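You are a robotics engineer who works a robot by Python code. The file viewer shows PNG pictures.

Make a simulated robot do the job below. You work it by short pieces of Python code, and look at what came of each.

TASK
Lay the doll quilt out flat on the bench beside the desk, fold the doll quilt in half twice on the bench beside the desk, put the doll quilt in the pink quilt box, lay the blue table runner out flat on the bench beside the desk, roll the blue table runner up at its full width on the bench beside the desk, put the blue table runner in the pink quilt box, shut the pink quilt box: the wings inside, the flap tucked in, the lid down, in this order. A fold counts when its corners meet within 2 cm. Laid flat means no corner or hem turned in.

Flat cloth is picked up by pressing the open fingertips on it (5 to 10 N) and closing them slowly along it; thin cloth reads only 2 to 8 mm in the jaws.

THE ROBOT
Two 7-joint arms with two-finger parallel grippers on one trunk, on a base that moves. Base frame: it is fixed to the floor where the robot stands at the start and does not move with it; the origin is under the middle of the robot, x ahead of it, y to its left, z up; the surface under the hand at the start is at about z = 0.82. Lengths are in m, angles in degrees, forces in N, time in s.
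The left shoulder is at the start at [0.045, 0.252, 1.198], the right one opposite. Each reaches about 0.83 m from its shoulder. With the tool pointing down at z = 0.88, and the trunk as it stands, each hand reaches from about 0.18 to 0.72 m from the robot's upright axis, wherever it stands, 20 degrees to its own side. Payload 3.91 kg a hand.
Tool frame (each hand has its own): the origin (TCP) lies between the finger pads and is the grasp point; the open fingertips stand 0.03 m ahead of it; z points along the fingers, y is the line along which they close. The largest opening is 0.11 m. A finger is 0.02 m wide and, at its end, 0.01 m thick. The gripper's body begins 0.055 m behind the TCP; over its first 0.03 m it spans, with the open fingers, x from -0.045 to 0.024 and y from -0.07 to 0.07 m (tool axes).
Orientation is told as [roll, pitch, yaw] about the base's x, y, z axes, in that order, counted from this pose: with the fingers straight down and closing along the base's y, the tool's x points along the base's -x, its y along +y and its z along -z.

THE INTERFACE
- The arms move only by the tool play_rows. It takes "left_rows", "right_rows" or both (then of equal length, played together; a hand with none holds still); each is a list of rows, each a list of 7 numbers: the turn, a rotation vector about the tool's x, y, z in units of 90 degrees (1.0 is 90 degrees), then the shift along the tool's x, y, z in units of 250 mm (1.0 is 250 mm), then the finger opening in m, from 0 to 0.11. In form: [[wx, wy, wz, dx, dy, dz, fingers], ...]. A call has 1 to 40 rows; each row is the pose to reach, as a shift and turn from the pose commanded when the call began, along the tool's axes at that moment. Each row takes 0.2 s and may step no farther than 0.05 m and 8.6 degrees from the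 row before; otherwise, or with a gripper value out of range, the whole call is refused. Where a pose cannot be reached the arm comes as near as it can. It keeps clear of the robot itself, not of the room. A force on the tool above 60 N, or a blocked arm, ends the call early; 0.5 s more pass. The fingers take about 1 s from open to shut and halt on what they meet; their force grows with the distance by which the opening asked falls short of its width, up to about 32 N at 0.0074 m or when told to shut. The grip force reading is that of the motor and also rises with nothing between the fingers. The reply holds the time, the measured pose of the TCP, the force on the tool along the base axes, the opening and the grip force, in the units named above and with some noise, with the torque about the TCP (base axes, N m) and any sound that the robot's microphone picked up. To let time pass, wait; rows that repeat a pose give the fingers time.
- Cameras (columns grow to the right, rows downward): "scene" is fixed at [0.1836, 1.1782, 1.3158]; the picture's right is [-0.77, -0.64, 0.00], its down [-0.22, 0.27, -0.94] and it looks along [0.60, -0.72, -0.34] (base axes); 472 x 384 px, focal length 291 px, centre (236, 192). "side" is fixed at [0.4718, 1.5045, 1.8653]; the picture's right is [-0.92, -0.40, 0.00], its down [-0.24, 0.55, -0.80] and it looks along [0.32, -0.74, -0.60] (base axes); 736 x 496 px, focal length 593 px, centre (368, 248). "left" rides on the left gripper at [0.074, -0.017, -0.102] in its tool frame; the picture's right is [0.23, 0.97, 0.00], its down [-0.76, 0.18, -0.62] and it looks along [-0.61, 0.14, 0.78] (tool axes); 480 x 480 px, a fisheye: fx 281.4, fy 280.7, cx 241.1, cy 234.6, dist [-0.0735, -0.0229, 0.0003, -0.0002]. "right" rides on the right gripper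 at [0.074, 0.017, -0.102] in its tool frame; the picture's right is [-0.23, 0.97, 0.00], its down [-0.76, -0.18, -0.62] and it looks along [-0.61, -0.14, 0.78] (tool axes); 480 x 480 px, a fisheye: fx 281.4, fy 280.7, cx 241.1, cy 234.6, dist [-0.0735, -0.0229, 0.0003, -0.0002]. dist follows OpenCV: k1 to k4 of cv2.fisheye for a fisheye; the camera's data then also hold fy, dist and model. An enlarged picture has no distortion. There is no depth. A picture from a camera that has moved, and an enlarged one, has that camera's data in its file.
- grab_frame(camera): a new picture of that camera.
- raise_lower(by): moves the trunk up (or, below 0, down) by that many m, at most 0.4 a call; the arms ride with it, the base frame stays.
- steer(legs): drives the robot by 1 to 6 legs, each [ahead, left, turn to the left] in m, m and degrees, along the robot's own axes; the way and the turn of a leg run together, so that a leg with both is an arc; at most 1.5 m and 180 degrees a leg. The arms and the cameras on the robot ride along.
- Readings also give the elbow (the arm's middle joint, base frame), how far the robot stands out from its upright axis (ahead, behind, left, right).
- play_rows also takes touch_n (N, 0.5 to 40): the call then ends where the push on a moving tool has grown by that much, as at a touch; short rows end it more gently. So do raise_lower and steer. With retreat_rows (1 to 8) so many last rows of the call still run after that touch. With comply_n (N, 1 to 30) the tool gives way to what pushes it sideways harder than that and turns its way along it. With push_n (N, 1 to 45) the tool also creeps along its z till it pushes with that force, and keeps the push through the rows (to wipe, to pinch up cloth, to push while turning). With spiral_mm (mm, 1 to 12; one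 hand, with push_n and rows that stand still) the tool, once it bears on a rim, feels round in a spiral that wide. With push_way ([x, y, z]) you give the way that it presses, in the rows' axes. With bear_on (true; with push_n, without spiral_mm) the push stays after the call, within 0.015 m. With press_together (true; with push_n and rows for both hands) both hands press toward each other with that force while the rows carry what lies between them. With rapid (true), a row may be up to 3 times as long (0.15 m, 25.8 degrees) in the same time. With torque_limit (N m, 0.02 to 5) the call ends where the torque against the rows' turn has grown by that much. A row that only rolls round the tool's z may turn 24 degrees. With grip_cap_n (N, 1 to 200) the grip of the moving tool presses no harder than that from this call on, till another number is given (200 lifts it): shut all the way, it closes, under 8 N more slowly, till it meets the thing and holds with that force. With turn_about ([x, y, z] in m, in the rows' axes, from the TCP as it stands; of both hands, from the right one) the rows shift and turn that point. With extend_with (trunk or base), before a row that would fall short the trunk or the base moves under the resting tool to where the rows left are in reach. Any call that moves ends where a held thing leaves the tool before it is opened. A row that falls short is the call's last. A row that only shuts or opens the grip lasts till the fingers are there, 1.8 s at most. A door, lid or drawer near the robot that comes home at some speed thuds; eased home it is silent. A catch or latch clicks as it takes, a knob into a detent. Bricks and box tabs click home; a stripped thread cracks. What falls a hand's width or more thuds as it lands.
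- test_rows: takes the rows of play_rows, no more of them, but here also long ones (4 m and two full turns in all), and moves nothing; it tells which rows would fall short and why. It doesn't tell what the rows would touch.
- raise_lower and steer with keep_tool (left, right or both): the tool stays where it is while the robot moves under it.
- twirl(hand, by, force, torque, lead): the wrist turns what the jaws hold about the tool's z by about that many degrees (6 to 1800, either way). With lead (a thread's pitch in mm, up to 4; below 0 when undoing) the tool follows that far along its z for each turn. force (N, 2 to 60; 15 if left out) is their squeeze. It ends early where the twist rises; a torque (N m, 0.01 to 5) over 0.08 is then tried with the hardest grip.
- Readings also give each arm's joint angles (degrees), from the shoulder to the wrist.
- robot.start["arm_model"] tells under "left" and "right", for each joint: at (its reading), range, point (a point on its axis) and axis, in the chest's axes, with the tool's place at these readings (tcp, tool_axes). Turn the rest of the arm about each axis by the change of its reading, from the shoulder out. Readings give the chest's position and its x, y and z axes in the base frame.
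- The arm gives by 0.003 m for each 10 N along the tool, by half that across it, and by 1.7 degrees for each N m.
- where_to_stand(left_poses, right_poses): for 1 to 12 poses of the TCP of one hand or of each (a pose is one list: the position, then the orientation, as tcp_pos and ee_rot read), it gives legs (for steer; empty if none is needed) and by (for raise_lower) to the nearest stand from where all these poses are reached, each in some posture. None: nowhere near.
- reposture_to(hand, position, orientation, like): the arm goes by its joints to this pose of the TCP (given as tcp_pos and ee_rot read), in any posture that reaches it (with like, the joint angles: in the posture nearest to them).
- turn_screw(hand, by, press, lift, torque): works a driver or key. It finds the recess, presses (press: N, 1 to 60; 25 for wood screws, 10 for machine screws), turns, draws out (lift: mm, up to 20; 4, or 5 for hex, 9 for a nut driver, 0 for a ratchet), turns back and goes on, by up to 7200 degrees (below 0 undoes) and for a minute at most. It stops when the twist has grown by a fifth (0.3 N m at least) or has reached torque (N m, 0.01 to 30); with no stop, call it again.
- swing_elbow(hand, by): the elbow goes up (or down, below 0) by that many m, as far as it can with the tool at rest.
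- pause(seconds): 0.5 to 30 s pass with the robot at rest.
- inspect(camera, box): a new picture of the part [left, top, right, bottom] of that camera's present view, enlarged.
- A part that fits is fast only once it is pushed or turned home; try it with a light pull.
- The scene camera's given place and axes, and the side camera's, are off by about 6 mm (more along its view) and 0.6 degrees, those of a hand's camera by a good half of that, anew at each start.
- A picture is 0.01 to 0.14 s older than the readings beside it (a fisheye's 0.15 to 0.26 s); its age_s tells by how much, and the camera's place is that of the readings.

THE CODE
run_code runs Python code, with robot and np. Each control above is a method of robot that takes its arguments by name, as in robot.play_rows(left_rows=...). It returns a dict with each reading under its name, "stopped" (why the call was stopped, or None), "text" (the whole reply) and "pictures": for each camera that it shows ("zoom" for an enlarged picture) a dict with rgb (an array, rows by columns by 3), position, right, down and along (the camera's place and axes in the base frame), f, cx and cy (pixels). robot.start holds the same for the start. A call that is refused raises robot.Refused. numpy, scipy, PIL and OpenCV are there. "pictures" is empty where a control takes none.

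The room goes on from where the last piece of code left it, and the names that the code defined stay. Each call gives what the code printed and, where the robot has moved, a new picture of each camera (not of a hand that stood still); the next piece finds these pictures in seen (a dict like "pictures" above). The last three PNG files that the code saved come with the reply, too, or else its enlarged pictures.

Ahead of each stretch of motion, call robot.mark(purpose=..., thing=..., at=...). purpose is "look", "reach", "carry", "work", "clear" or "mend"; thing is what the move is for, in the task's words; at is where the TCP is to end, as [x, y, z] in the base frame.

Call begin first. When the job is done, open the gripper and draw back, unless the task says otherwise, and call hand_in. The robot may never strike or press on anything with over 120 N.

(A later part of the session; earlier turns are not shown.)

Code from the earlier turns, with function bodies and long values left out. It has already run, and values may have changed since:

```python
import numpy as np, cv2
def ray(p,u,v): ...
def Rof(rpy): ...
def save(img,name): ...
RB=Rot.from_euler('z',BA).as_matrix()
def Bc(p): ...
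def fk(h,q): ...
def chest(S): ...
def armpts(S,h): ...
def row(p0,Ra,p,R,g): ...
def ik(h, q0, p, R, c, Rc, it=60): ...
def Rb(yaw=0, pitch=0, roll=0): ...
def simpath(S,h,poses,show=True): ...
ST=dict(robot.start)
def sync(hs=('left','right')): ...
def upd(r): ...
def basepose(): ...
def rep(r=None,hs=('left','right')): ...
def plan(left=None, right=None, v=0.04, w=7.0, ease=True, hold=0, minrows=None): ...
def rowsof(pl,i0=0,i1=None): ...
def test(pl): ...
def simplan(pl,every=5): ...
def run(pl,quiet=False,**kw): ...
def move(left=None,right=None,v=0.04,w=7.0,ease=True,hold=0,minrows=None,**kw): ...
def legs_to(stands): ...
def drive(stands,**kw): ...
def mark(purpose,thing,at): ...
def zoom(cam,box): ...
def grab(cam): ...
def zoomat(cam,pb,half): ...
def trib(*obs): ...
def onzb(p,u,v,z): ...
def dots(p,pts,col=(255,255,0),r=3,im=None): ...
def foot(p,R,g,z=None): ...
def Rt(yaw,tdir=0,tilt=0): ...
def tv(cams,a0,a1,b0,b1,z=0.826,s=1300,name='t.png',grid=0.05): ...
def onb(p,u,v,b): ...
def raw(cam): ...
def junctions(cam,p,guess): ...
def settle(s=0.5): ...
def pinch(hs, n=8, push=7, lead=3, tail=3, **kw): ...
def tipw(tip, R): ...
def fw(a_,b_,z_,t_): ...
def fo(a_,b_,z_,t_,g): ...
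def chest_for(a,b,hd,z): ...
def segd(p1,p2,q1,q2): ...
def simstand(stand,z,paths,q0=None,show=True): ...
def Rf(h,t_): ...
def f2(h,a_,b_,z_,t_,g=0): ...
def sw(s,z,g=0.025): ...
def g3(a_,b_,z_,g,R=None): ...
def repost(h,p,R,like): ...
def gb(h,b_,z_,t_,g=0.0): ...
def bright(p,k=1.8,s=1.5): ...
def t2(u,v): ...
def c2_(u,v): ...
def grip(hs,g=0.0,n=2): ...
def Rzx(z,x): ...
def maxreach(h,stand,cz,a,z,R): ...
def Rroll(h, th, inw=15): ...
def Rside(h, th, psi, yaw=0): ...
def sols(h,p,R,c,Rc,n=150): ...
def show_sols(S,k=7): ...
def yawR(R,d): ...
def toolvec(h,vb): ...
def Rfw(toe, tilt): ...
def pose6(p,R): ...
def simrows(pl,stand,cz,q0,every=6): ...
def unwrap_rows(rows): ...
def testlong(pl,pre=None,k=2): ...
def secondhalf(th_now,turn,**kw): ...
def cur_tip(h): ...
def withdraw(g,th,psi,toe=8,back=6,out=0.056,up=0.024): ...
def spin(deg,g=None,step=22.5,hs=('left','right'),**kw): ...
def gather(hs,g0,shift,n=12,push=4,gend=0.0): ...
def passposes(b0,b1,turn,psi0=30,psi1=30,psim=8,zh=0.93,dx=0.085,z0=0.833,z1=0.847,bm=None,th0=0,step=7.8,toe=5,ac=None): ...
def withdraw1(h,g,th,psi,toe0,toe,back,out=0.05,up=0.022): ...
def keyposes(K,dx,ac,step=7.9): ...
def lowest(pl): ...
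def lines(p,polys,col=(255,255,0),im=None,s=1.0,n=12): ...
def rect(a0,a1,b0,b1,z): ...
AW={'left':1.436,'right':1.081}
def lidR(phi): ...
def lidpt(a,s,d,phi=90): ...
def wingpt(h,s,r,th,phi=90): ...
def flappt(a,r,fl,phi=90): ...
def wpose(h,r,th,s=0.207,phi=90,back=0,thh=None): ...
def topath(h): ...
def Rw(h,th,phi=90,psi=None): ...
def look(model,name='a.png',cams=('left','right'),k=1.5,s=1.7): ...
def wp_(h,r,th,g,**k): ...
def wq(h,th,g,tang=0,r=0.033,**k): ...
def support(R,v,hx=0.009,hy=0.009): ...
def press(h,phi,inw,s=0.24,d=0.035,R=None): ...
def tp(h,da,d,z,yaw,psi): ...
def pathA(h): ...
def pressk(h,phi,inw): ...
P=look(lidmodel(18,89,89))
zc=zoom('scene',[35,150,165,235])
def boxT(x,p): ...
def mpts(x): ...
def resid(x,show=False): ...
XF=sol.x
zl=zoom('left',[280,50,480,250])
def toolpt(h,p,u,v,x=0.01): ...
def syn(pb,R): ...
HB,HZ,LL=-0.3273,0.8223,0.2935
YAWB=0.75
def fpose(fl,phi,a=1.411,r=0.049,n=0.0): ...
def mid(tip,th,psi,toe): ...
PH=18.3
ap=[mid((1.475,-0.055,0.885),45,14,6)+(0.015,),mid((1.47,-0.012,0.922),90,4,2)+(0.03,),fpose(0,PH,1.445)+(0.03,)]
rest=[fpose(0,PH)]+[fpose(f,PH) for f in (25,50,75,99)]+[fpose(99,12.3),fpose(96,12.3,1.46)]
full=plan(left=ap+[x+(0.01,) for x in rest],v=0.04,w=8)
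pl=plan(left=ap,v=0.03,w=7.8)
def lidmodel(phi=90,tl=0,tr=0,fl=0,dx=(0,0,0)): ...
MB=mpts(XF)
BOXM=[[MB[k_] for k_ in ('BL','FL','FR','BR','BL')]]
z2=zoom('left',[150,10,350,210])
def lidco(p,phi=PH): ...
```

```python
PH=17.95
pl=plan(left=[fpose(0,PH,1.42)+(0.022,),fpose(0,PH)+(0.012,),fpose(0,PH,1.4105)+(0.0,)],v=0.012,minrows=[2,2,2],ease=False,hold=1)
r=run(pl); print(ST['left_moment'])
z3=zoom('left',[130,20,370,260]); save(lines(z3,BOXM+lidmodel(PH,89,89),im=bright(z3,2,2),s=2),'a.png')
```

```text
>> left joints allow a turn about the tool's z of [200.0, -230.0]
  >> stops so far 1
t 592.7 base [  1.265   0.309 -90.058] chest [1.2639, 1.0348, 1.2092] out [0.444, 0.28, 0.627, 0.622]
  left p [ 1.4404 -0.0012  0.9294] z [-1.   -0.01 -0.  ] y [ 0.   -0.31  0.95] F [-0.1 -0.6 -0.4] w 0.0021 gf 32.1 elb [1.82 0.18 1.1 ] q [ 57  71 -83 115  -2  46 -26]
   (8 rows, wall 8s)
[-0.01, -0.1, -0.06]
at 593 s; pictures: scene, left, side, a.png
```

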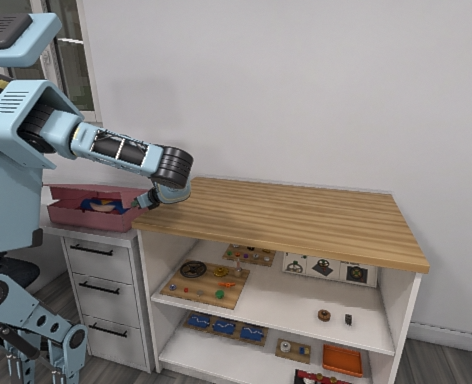

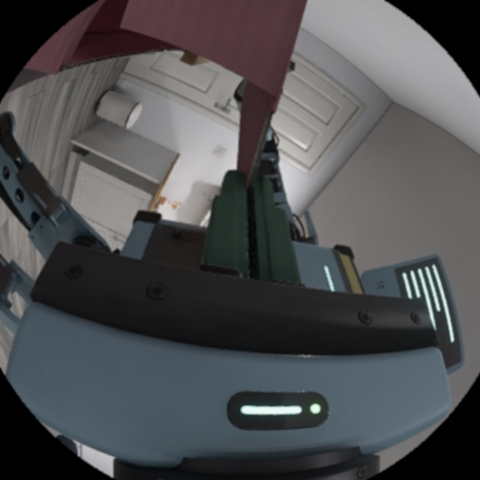

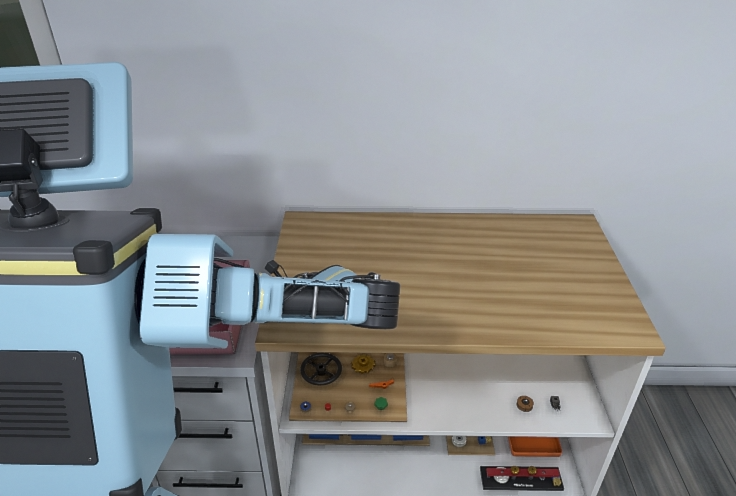

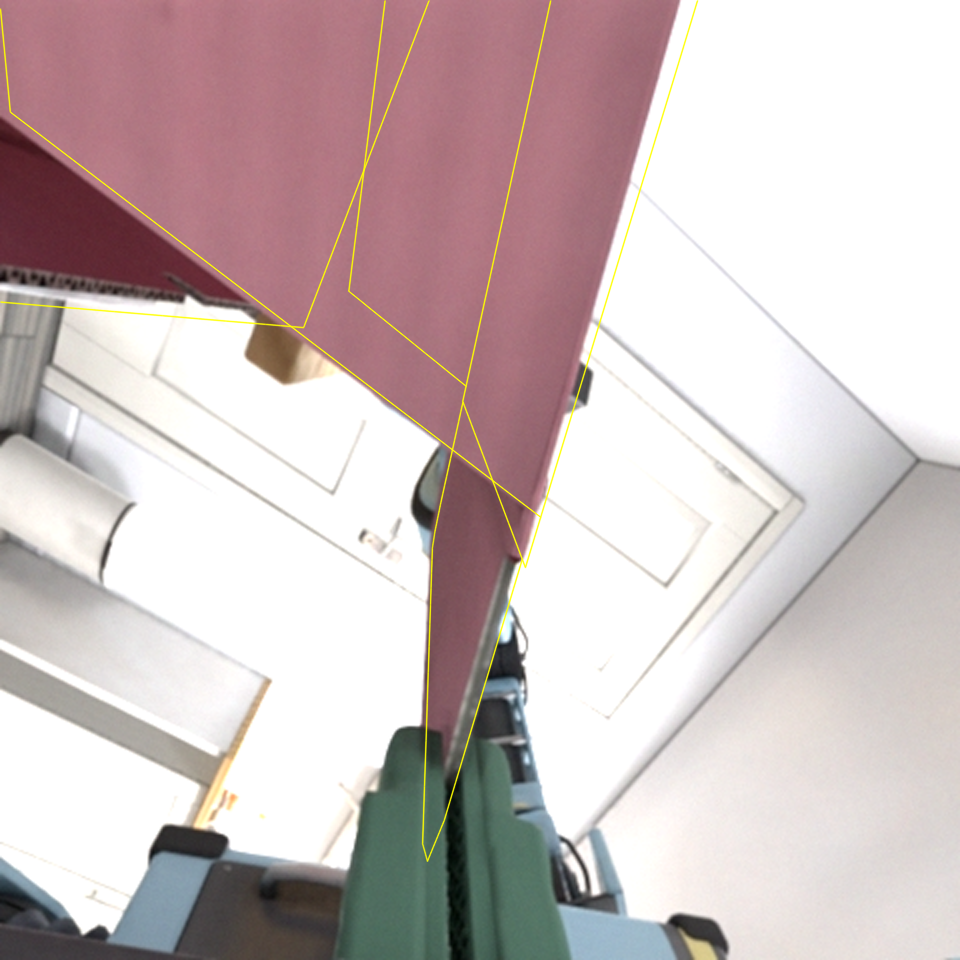

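```python
A0=1.4105
mark('work','flap of the pink quilt box',fpose(99,12.3,A0)[0])
pl=plan(left=[fpose(f,PH,A0)+(0.0,) for f in list(range(10,90,10))+[90]],w=6.5)
r=run(pl); print(np.array(ST['left_moment'])@RB)
def views(phi,fl):
    global zL,zR,zc
    zL=zoom('left',[130,60,370,300]); zR=zoom('right',[60,60,260,260])
    M=BOXM+lidmodel(phi,89,89,fl)
    save(np.hstack([lines(zL,M,im=bright(zL,2,1.8),s=1.8),lines(zR,M,im=bright(zR,1.6,1.8),s=1.8)]),'a.png')
    zc=zoom('scene',[40,170,150,235]); save(lines(zc,M,im=bright(zc,1.3,2.2),s=2.2),'b.png')
views(PH,90)
```

```text
>> left joints allow a turn about the tool's z of [100.0, -320.0]
  >> stops so far 1
t 596.4 base [  1.265   0.309 -90.058] chest [1.2651, 1.0346, 1.212] out [0.444, 0.28, 0.601, 0.621]
  left p [ 1.4399 -0.0323  0.8683] z [-1.   -0.01 -0.01] y [-0.01  0.95  0.32] F [-0.2 -1.4  0.3] w 0.0018 gf 32.0 elb [1.79 0.18 1.03] q [  42   60  -66   99  -15   53 -109]
   (16 rows, wall 49s)
[ 0.3304 -0.1943  0.12  ]
at 596 s; pictures: scene, left, side, a.png, b.png
```

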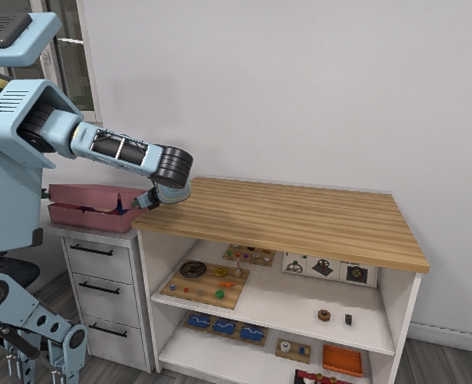

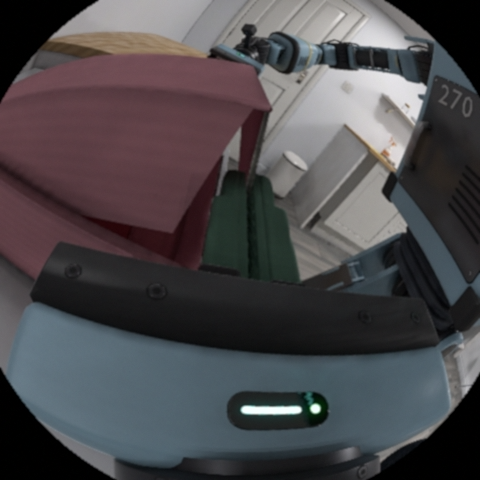

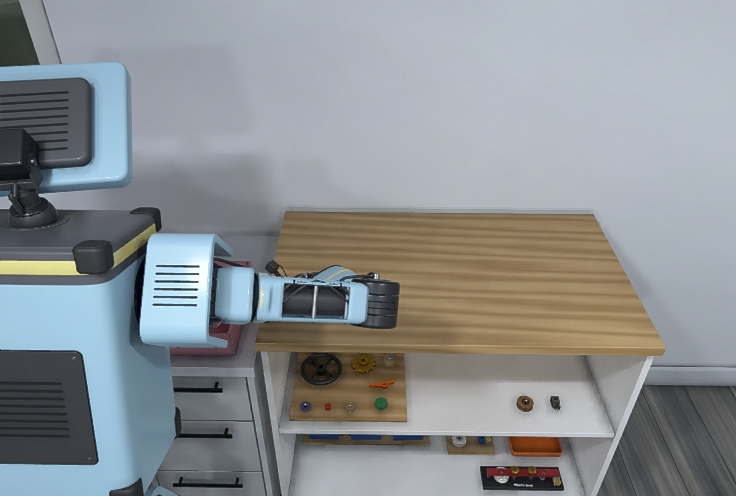

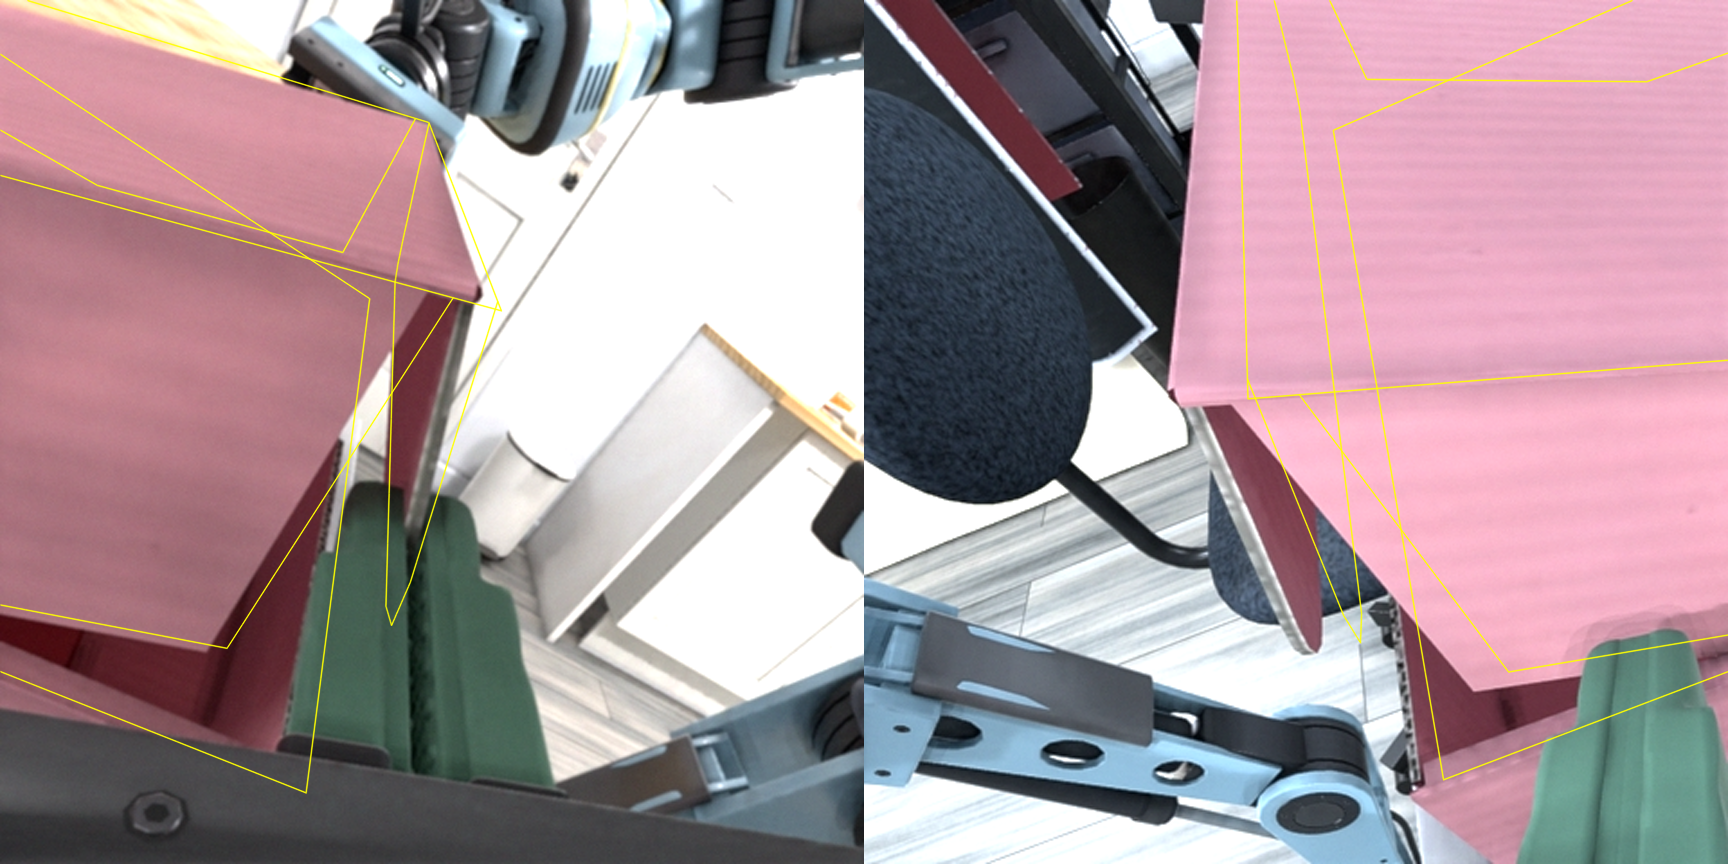

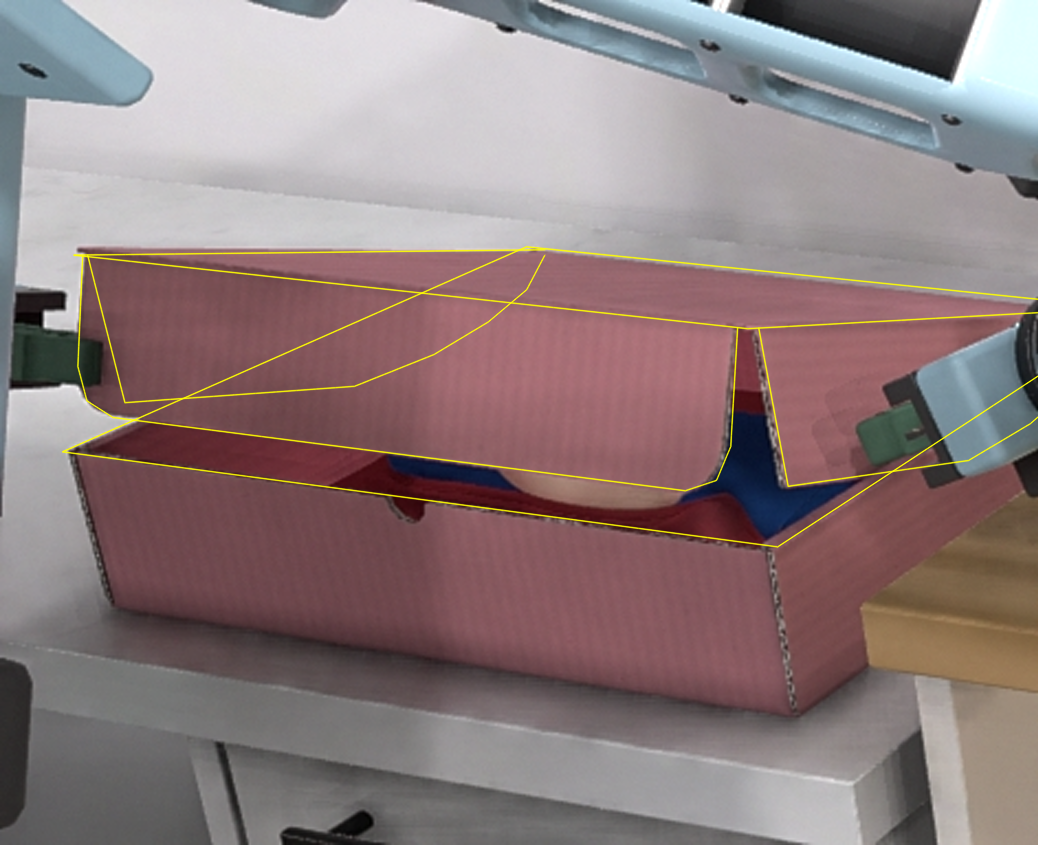

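```python
zL=zoom('left',[140,90,310,260]); zR=zoom('right',[80,100,230,250])
save(np.hstack([bright(zL,2,2),bright(zR,1.5,2)]),'a.png')
```

```text
at 596 s; pictures: a.png
```

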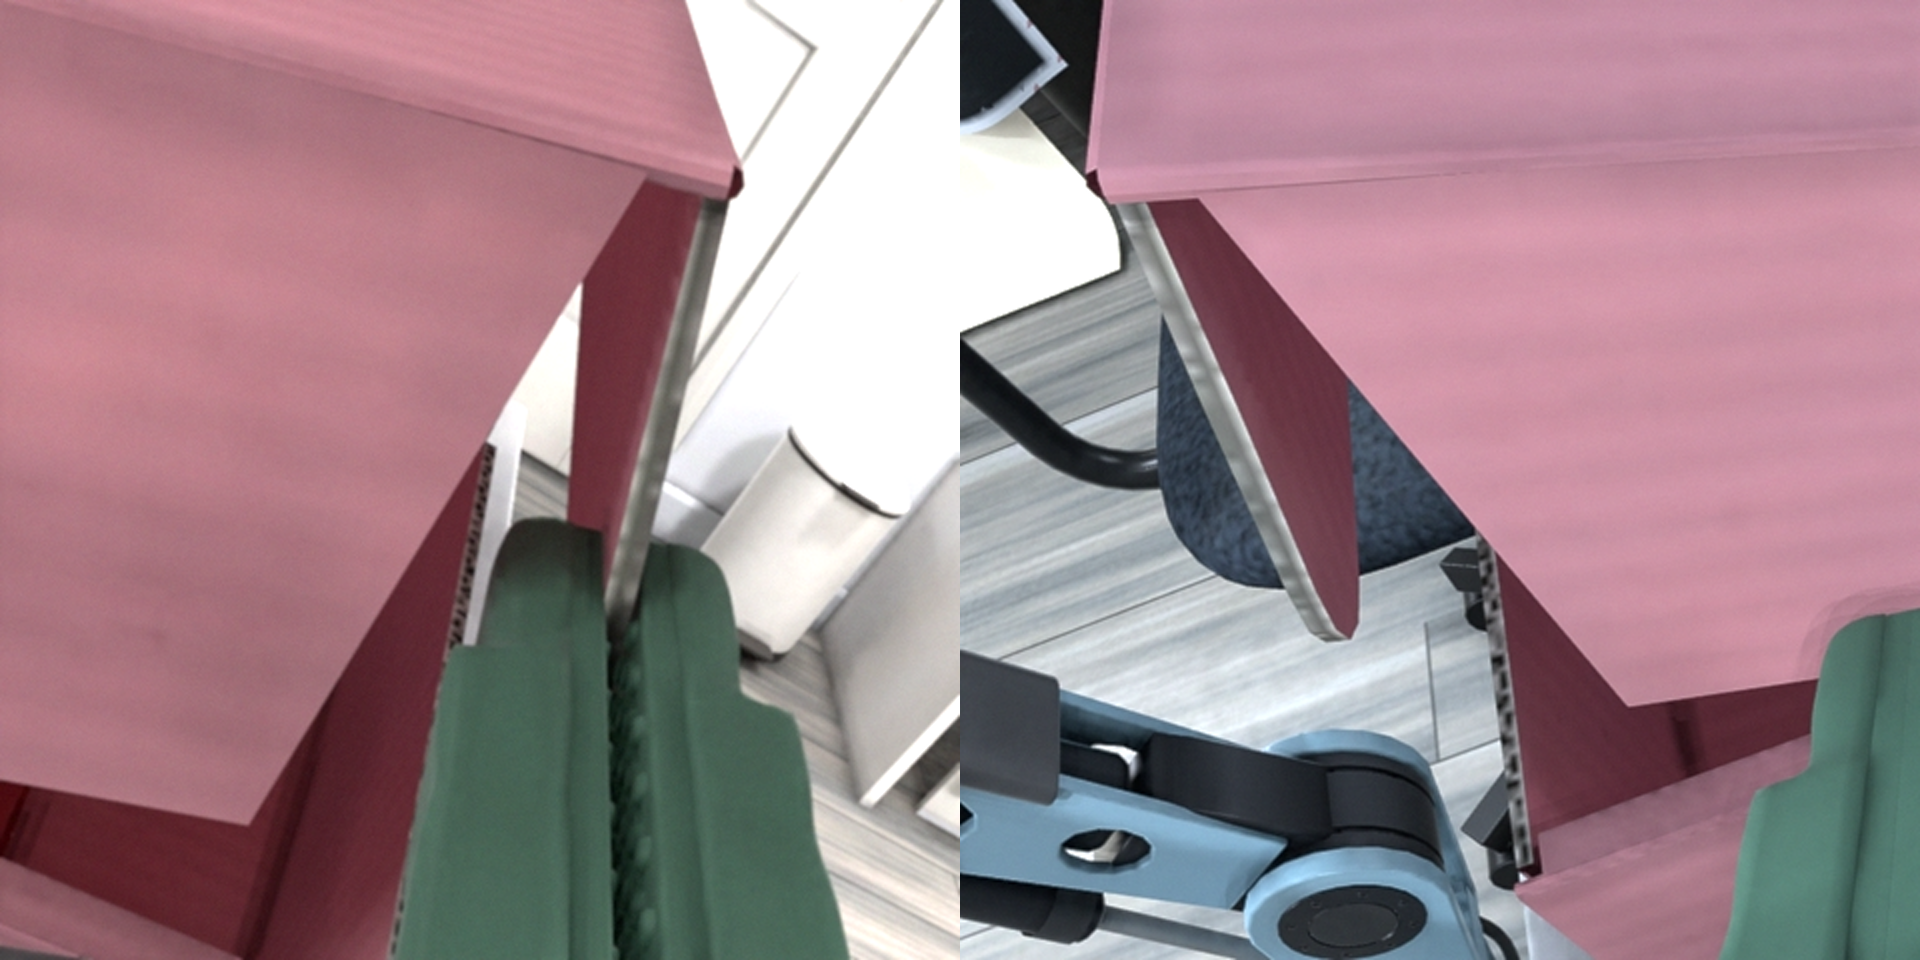

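```python
def ona(p,u,v,a):
    o,d=ray(p,u,v); o=Bc(o); d=d@RB; return (o+d*(a-o[0])/d[0])
def ang(A,B): return np.degrees(np.arctan2(B[2]-A[2],B[1]-A[1]))
Lp={k_:ona(zL,u/2,v/2,a) for k_,(u,v,a) in dict(lid0=(5,45,1.437),wroot=(647,177,1.437),wtip=(248,825,1.4375),corner=(738,182,1.435),f0=(714,205,1.429),f1=(624,600,1.429)).items()}
Rp={k_:ona(zR,(u-960)/2,v/2,a) for k_,(u,v,a) in dict(lid0=(1915,147,1.079),wroot=(1197,198,1.079),wtip=(1628,706,1.0775),corner=(1095,183,1.081),f0=(1130,207,1.086),f1=(1288,565,1.086),ftip=(1345,636,1.104),wall_in=(1532,866,1.075),wall_out=(1516,868,1.075)).items()}
for D in (Lp,Rp):
    for k_,v in D.items(): print(k_,v.round(4))
    print('lid',ang(D['lid0'],D['wroot']).round(1),'wing edge',ang(D['wroot'],D['wtip']).round(1),'flap',ang(D['f0'],D['f1']).round(1))
# finger's inner top edge in bench coordinates, and its gap to the wing's edge
Rm=RB.T@Rof(ST['left_ee_rot']); t=Bc(ST['left_tcp_pos']); print('x',Rm[:,0].round(3),'y',Rm[:,1].round(3))
e=(Lp['wtip']-Lp['wroot'])[1:]; e/=np.linalg.norm(e); nrm=np.array([-e[1],e[0]])
for (u,v) in ((490,590),(479,640)):
    q=toolpt('left',zL,u/2,v/2,0.008); X=t+Rm@q; print(q,X.round(4),'gap',((X-Lp['wroot'])[1:]@nrm).round(4))
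print('flap edge in tool',toolpt('left',zL,624/2,600/2,0.01))
```

```text
lid0 [ 1.437  -0.1016  0.8931]
wroot [ 1.437  -0.0582  0.9101]
wtip [ 1.4375 -0.0592  0.8367]
corner [ 1.435  -0.0519  0.9131]
f0 [ 1.429  -0.0514  0.9098]
f1 [ 1.429  -0.038   0.8757]
lid 21.3 wing edge -90.8 flap -68.6
lid0 [ 1.079  -0.1078  0.8936]
wroot [ 1.079  -0.0498  0.9127]
wtip [ 1.0775 -0.0511  0.8353]
corner [ 1.081  -0.043   0.9156]
f0 [ 1.086  -0.0416  0.9105]
f1 [ 1.086  -0.0264  0.8694]
ftip [ 1.104  -0.0137  0.8394]
wall_in [ 1.075  -0.0238  0.8116]
wall_out [ 1.075  -0.0217  0.8125]
lid 18.2 wing edge -91.0 flap -69.8
x [-0.005 -0.316  0.949] y [-0.014  0.949  0.316]
[ 0.008  -0.016   0.0088] [ 1.4312 -0.0501  0.8708] gap 0.0086
[ 0.008  -0.0164 -0.0007] [ 1.4407 -0.0504  0.8707] gap 0.0084
flap edge in tool [ 0.01   -0.0032  0.0087]
at 596 s; pictures: none, as the robot has not moved
```

```python
pl=plan(left=[fpose(96,17.2,A0)+(0.0,),fpose(100.5,15.6,A0)+(0.0,)],w=3,v=0.005,ease=False,hold=2)
r=run(pl); print(np.array(ST['left_moment'])@RB, np.array(ST['left_mean force'])@RB)
def ends():
    global zL,zR
    zL=zoom('left',[140,90,310,260]); zR=zoom('right',[80,100,230,250])
    save(np.hstack([bright(zL,2,2),bright(zR,1.5,2)]),'a.png')
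ends()
```

```text
>> left joints allow a turn about the tool's z of [80.0, -330.0]
  >> stops so far 1
t 597.9 base [  1.265   0.309 -90.058] chest [1.265, 1.0347, 1.2119] out [0.444, 0.28, 0.592, 0.621]
  left p [ 1.4388 -0.0386  0.8531] z [-1.   -0.02 -0.  ] y [-0.02  0.99  0.1 ] F [0.1 1.4 0.3] w 0.0018 gf 32.0 elb [1.78 0.18 1.02] q [  40   57  -63   96  -17   55 -120]
   (7 rows, wall 19s)
[ 0.2879 -0.0894  0.13  ] [ 0.6018 -0.092  -0.25  ]
at 598 s; pictures: scene, left, side, a.png
```

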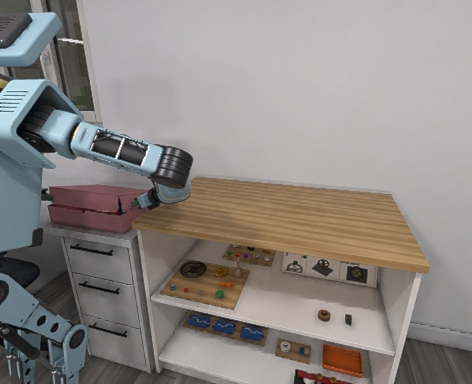

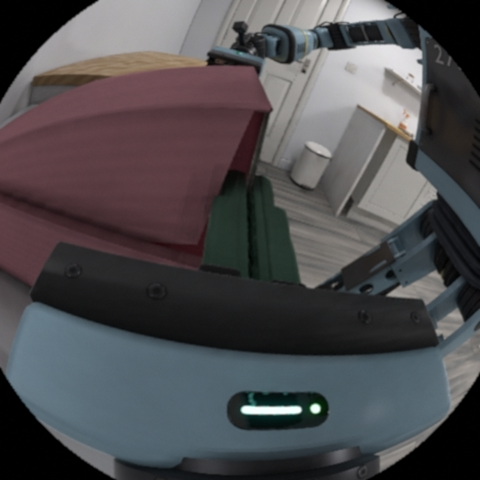

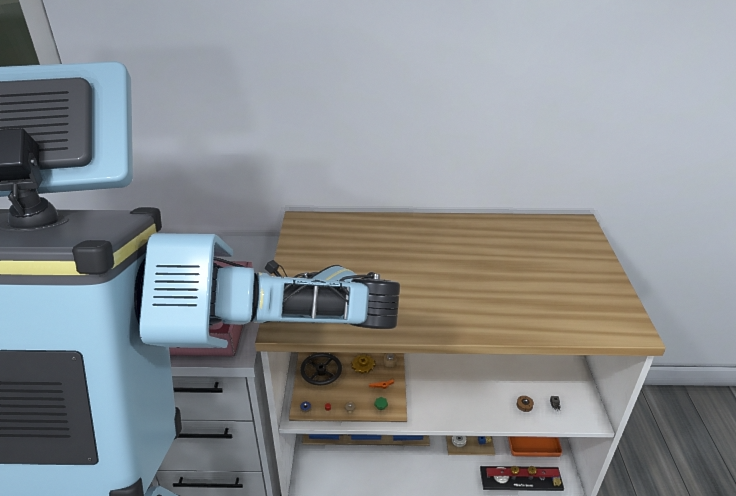

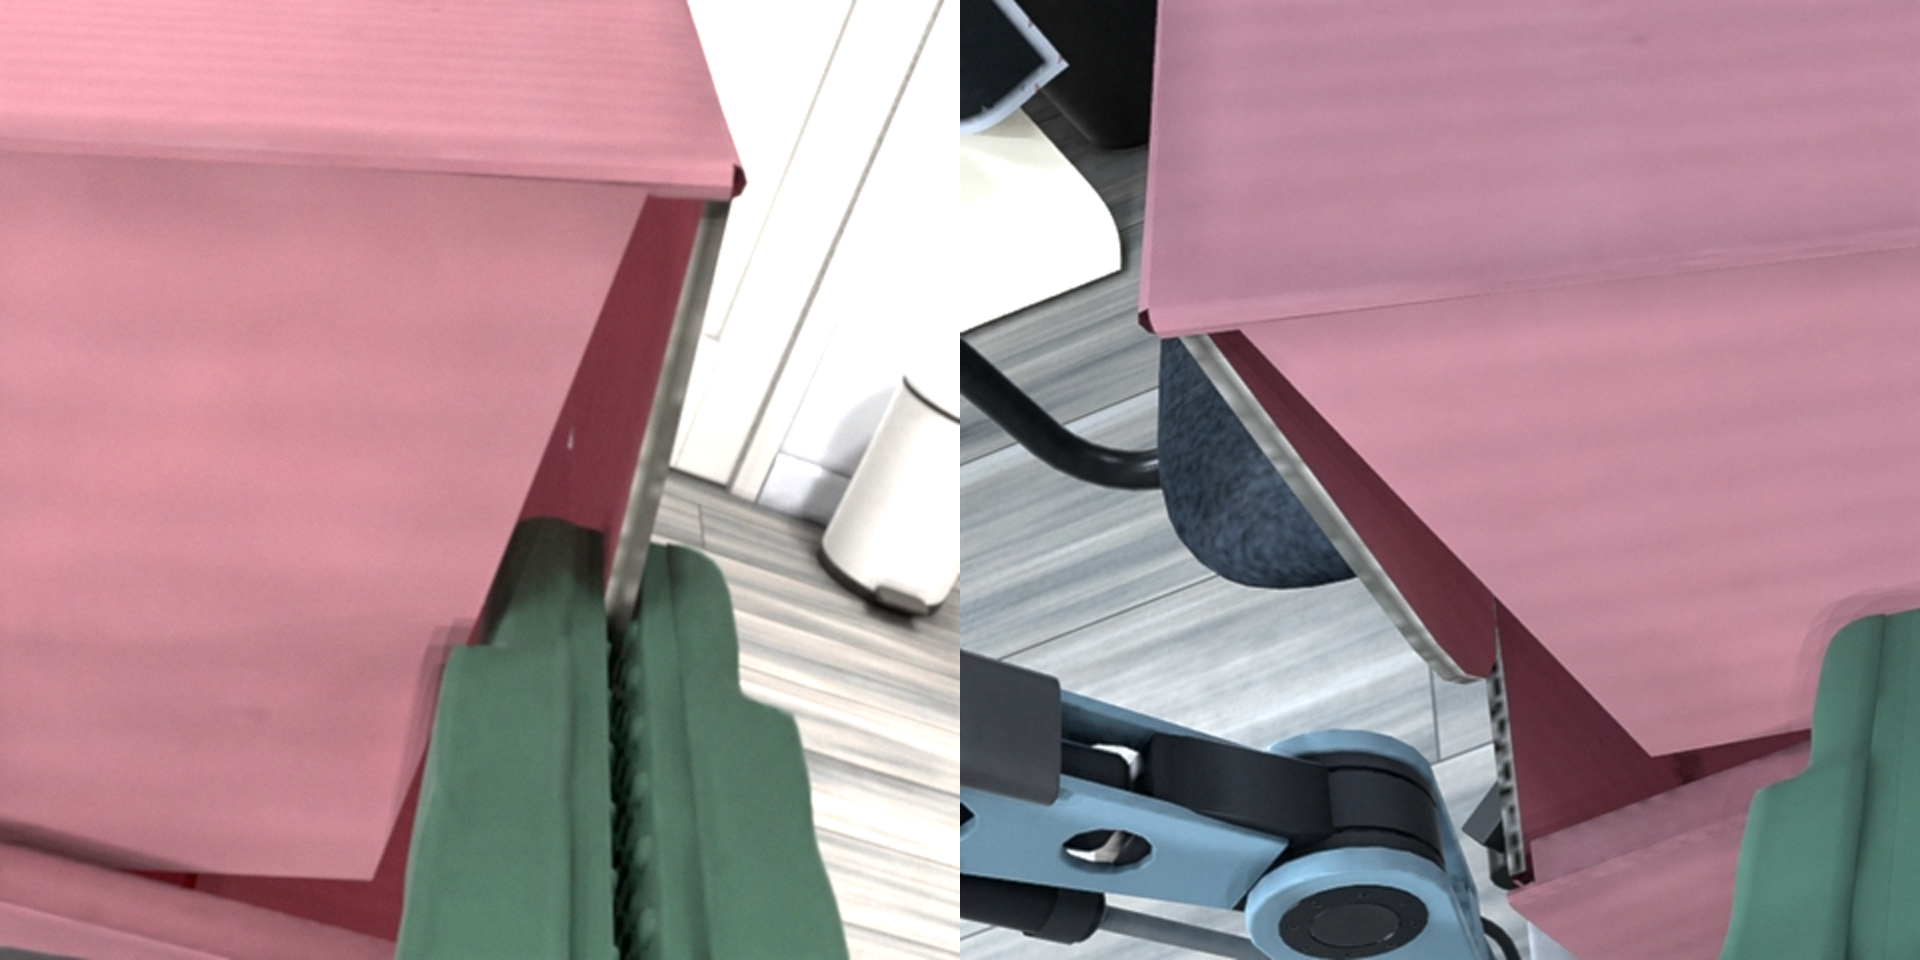

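```python
zR2=zoom('right',[135,175,195,245]); zc=zoom('scene',[45,190,135,230])
save(bright(zR2,1.6,2),'a.png'); save(bright(zc,1.3,3),'b.png')
Rp={k_:ona(zR,(u-960)/2,v/2,a) for k_,(u,v,a) in dict(lid0=(1915,247,1.075),wroot=(1240,331,1.075),wtip=(1652,755,1.0735),corner=(1148,318,1.077),f0=(1194,339,1.082),f1=(1418,632,1.082)).items()}
for k_,v in Rp.items(): print(k_,v.round(4))
print('lid',ang(Rp['lid0'],Rp['wroot']).round(1),'wing edge',ang(Rp['wroot'],Rp['wtip']).round(1),'flap',ang(Rp['f0'],Rp['f1']).round(1), Bc(zR['position']).round(4))
for nm,(u,v) in dict(wi0=(1532,860),wo0=(1515,862),wi1=(1507,690),wo1=(1492,700),side_out=(1517,888),side_in=(1541,832)).items(): print(nm,onzb(zR,(u-960)/2,v/2,0.8223))
```

```text
lid0 [ 1.075  -0.105   0.8872]
wroot [ 1.075  -0.0466  0.9039]
wtip [ 1.0735 -0.051   0.8292]
corner [ 1.077  -0.0401  0.9067]
f0 [ 1.082  -0.0394  0.9005]
f1 [ 1.082  -0.0344  0.857 ]
lid 16.0 wing edge -93.3 flap -83.4 [ 0.9652 -0.0975  0.9713]
wi0 [ 1.0688 -0.0288  0.8223]
wo0 [ 1.0695 -0.0263  0.8223]
wi1 [ 1.0997 -0.0285  0.8223]
wo1 [ 1.0989 -0.026   0.8223]
side_out [ 1.0653 -0.0261  0.8223]
side_in [ 1.0728 -0.0307  0.8223]
at 598 s; pictures: a.png, b.png
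```

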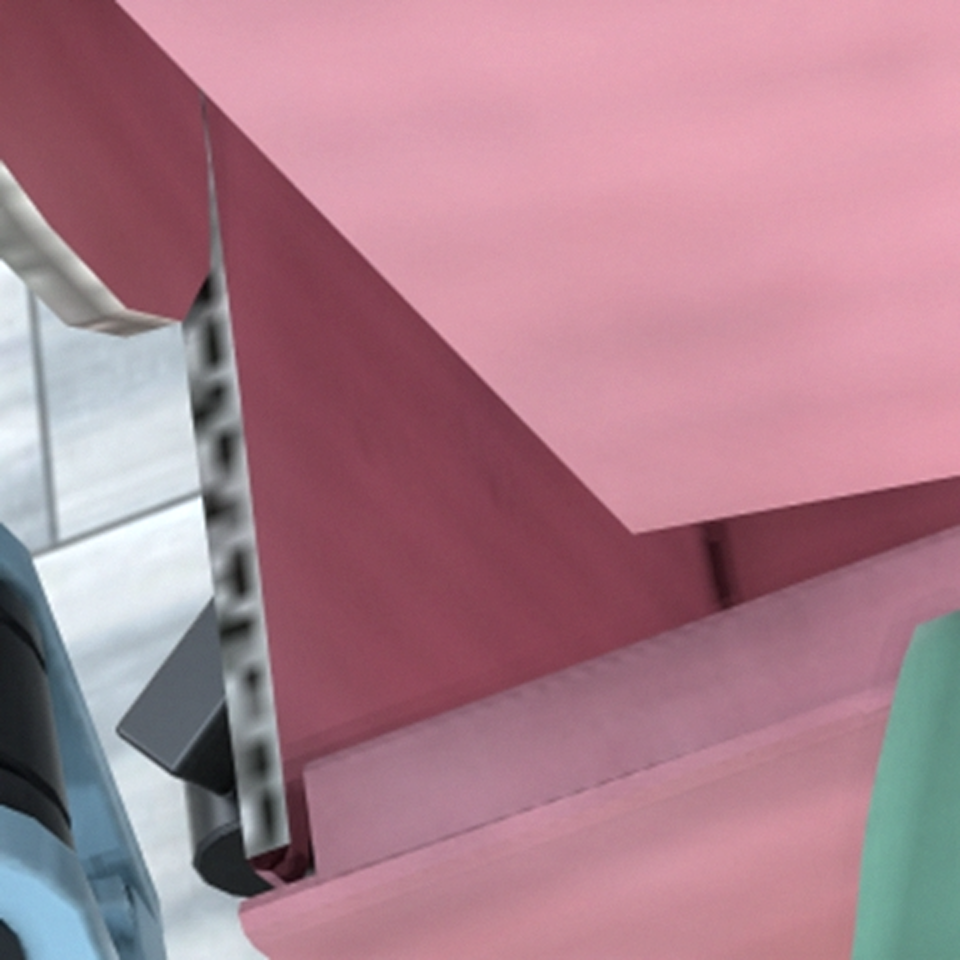

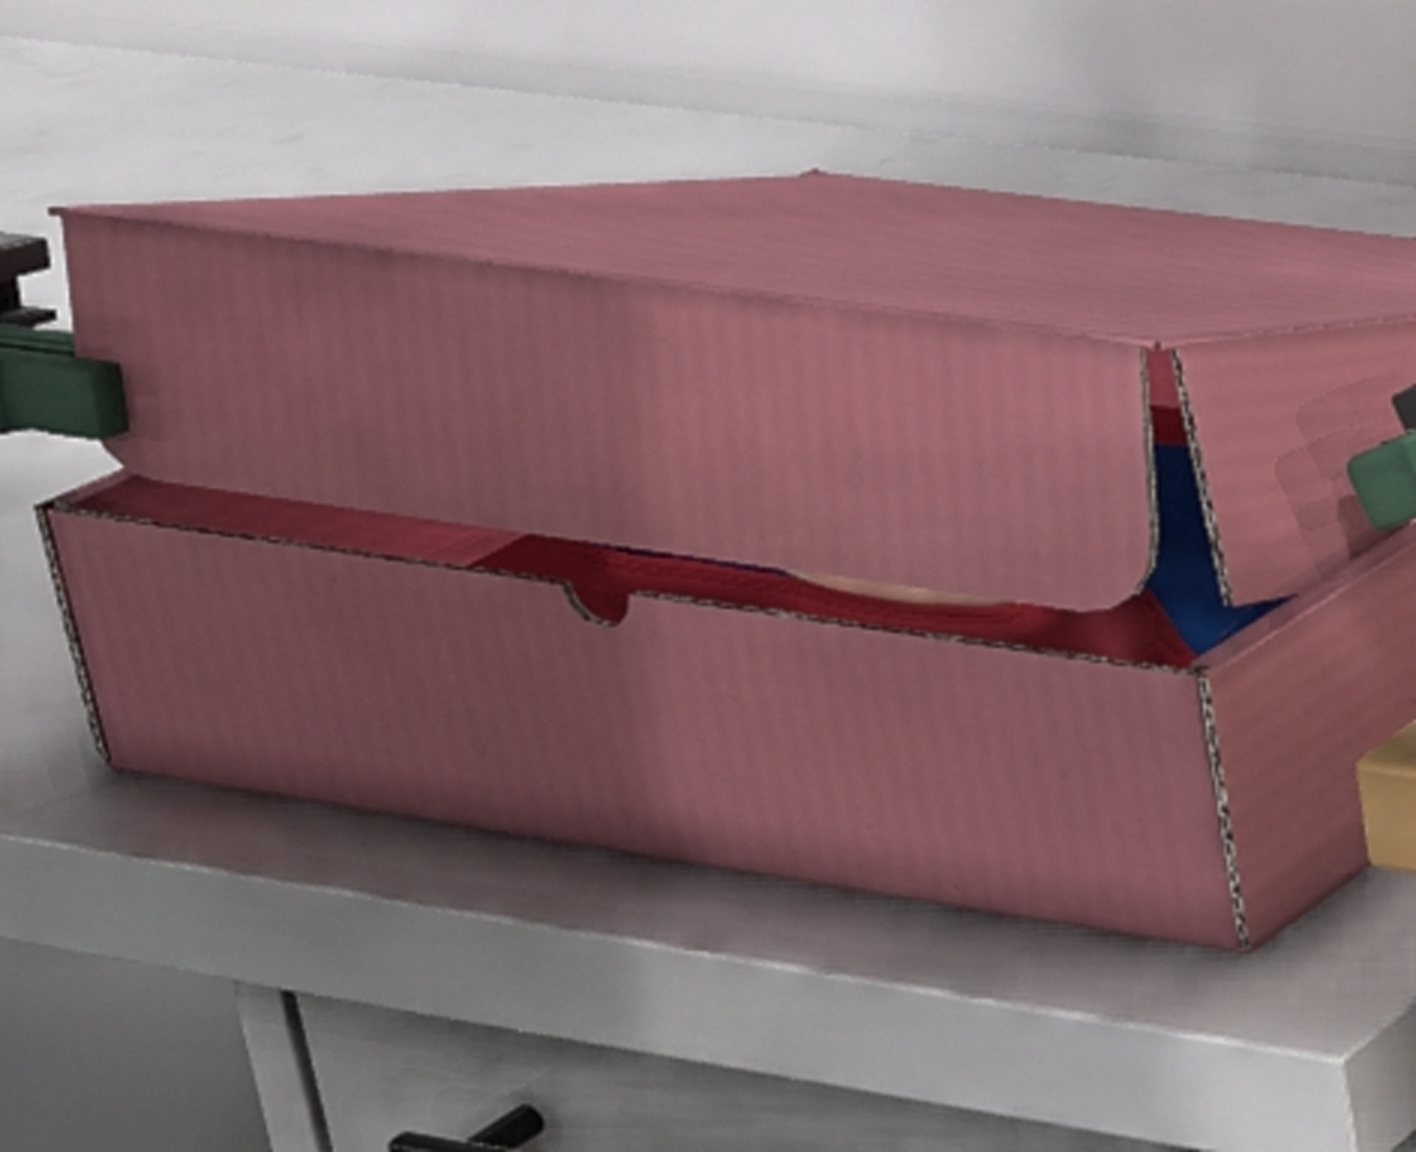

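```python
pl=plan(left=[fpose(101,14,A0)+(0.0,),fpose(101,12.0,A0)+(0.0,)],w=3,v=0.004,ease=False)
r=run(pl,touch_n=5); print(np.array(ST['left_moment'])@RB)
zR2=zoom('right',[110,150,210,250]); zc=zoom('scene',[45,190,135,230]); zL=zoom('left',[140,90,310,260])
save(np.hstack([bright(zL,2,1.7),bright(zR2,1.6,1.7)]),'a.png'); save(bright(zc,1.3,2.5),'b.png')
```

```text
>> left joints allow a turn about the tool's z of [70.0, -340.0]
  >> stops so far 1
t 599.5 base [  1.265   0.309 -90.058] chest [1.265, 1.0348, 1.2119] out [0.444, 0.28, 0.584, 0.621]
  left p [ 1.4402 -0.0382  0.8349] z [-1.   -0.02 -0.  ] y [-0.02  1.    0.03] F [ 1.7  0.2 -0.1] w 0.0018 gf 32.1 elb [1.77 0.18 1.  ] q [  38   55  -62   92  -18   57 -125]
   (5 rows, wall 17s)
[ 0.2391 -0.0253  0.09  ]
at 599 s; pictures: scene, left, side, a.png, b.png
```

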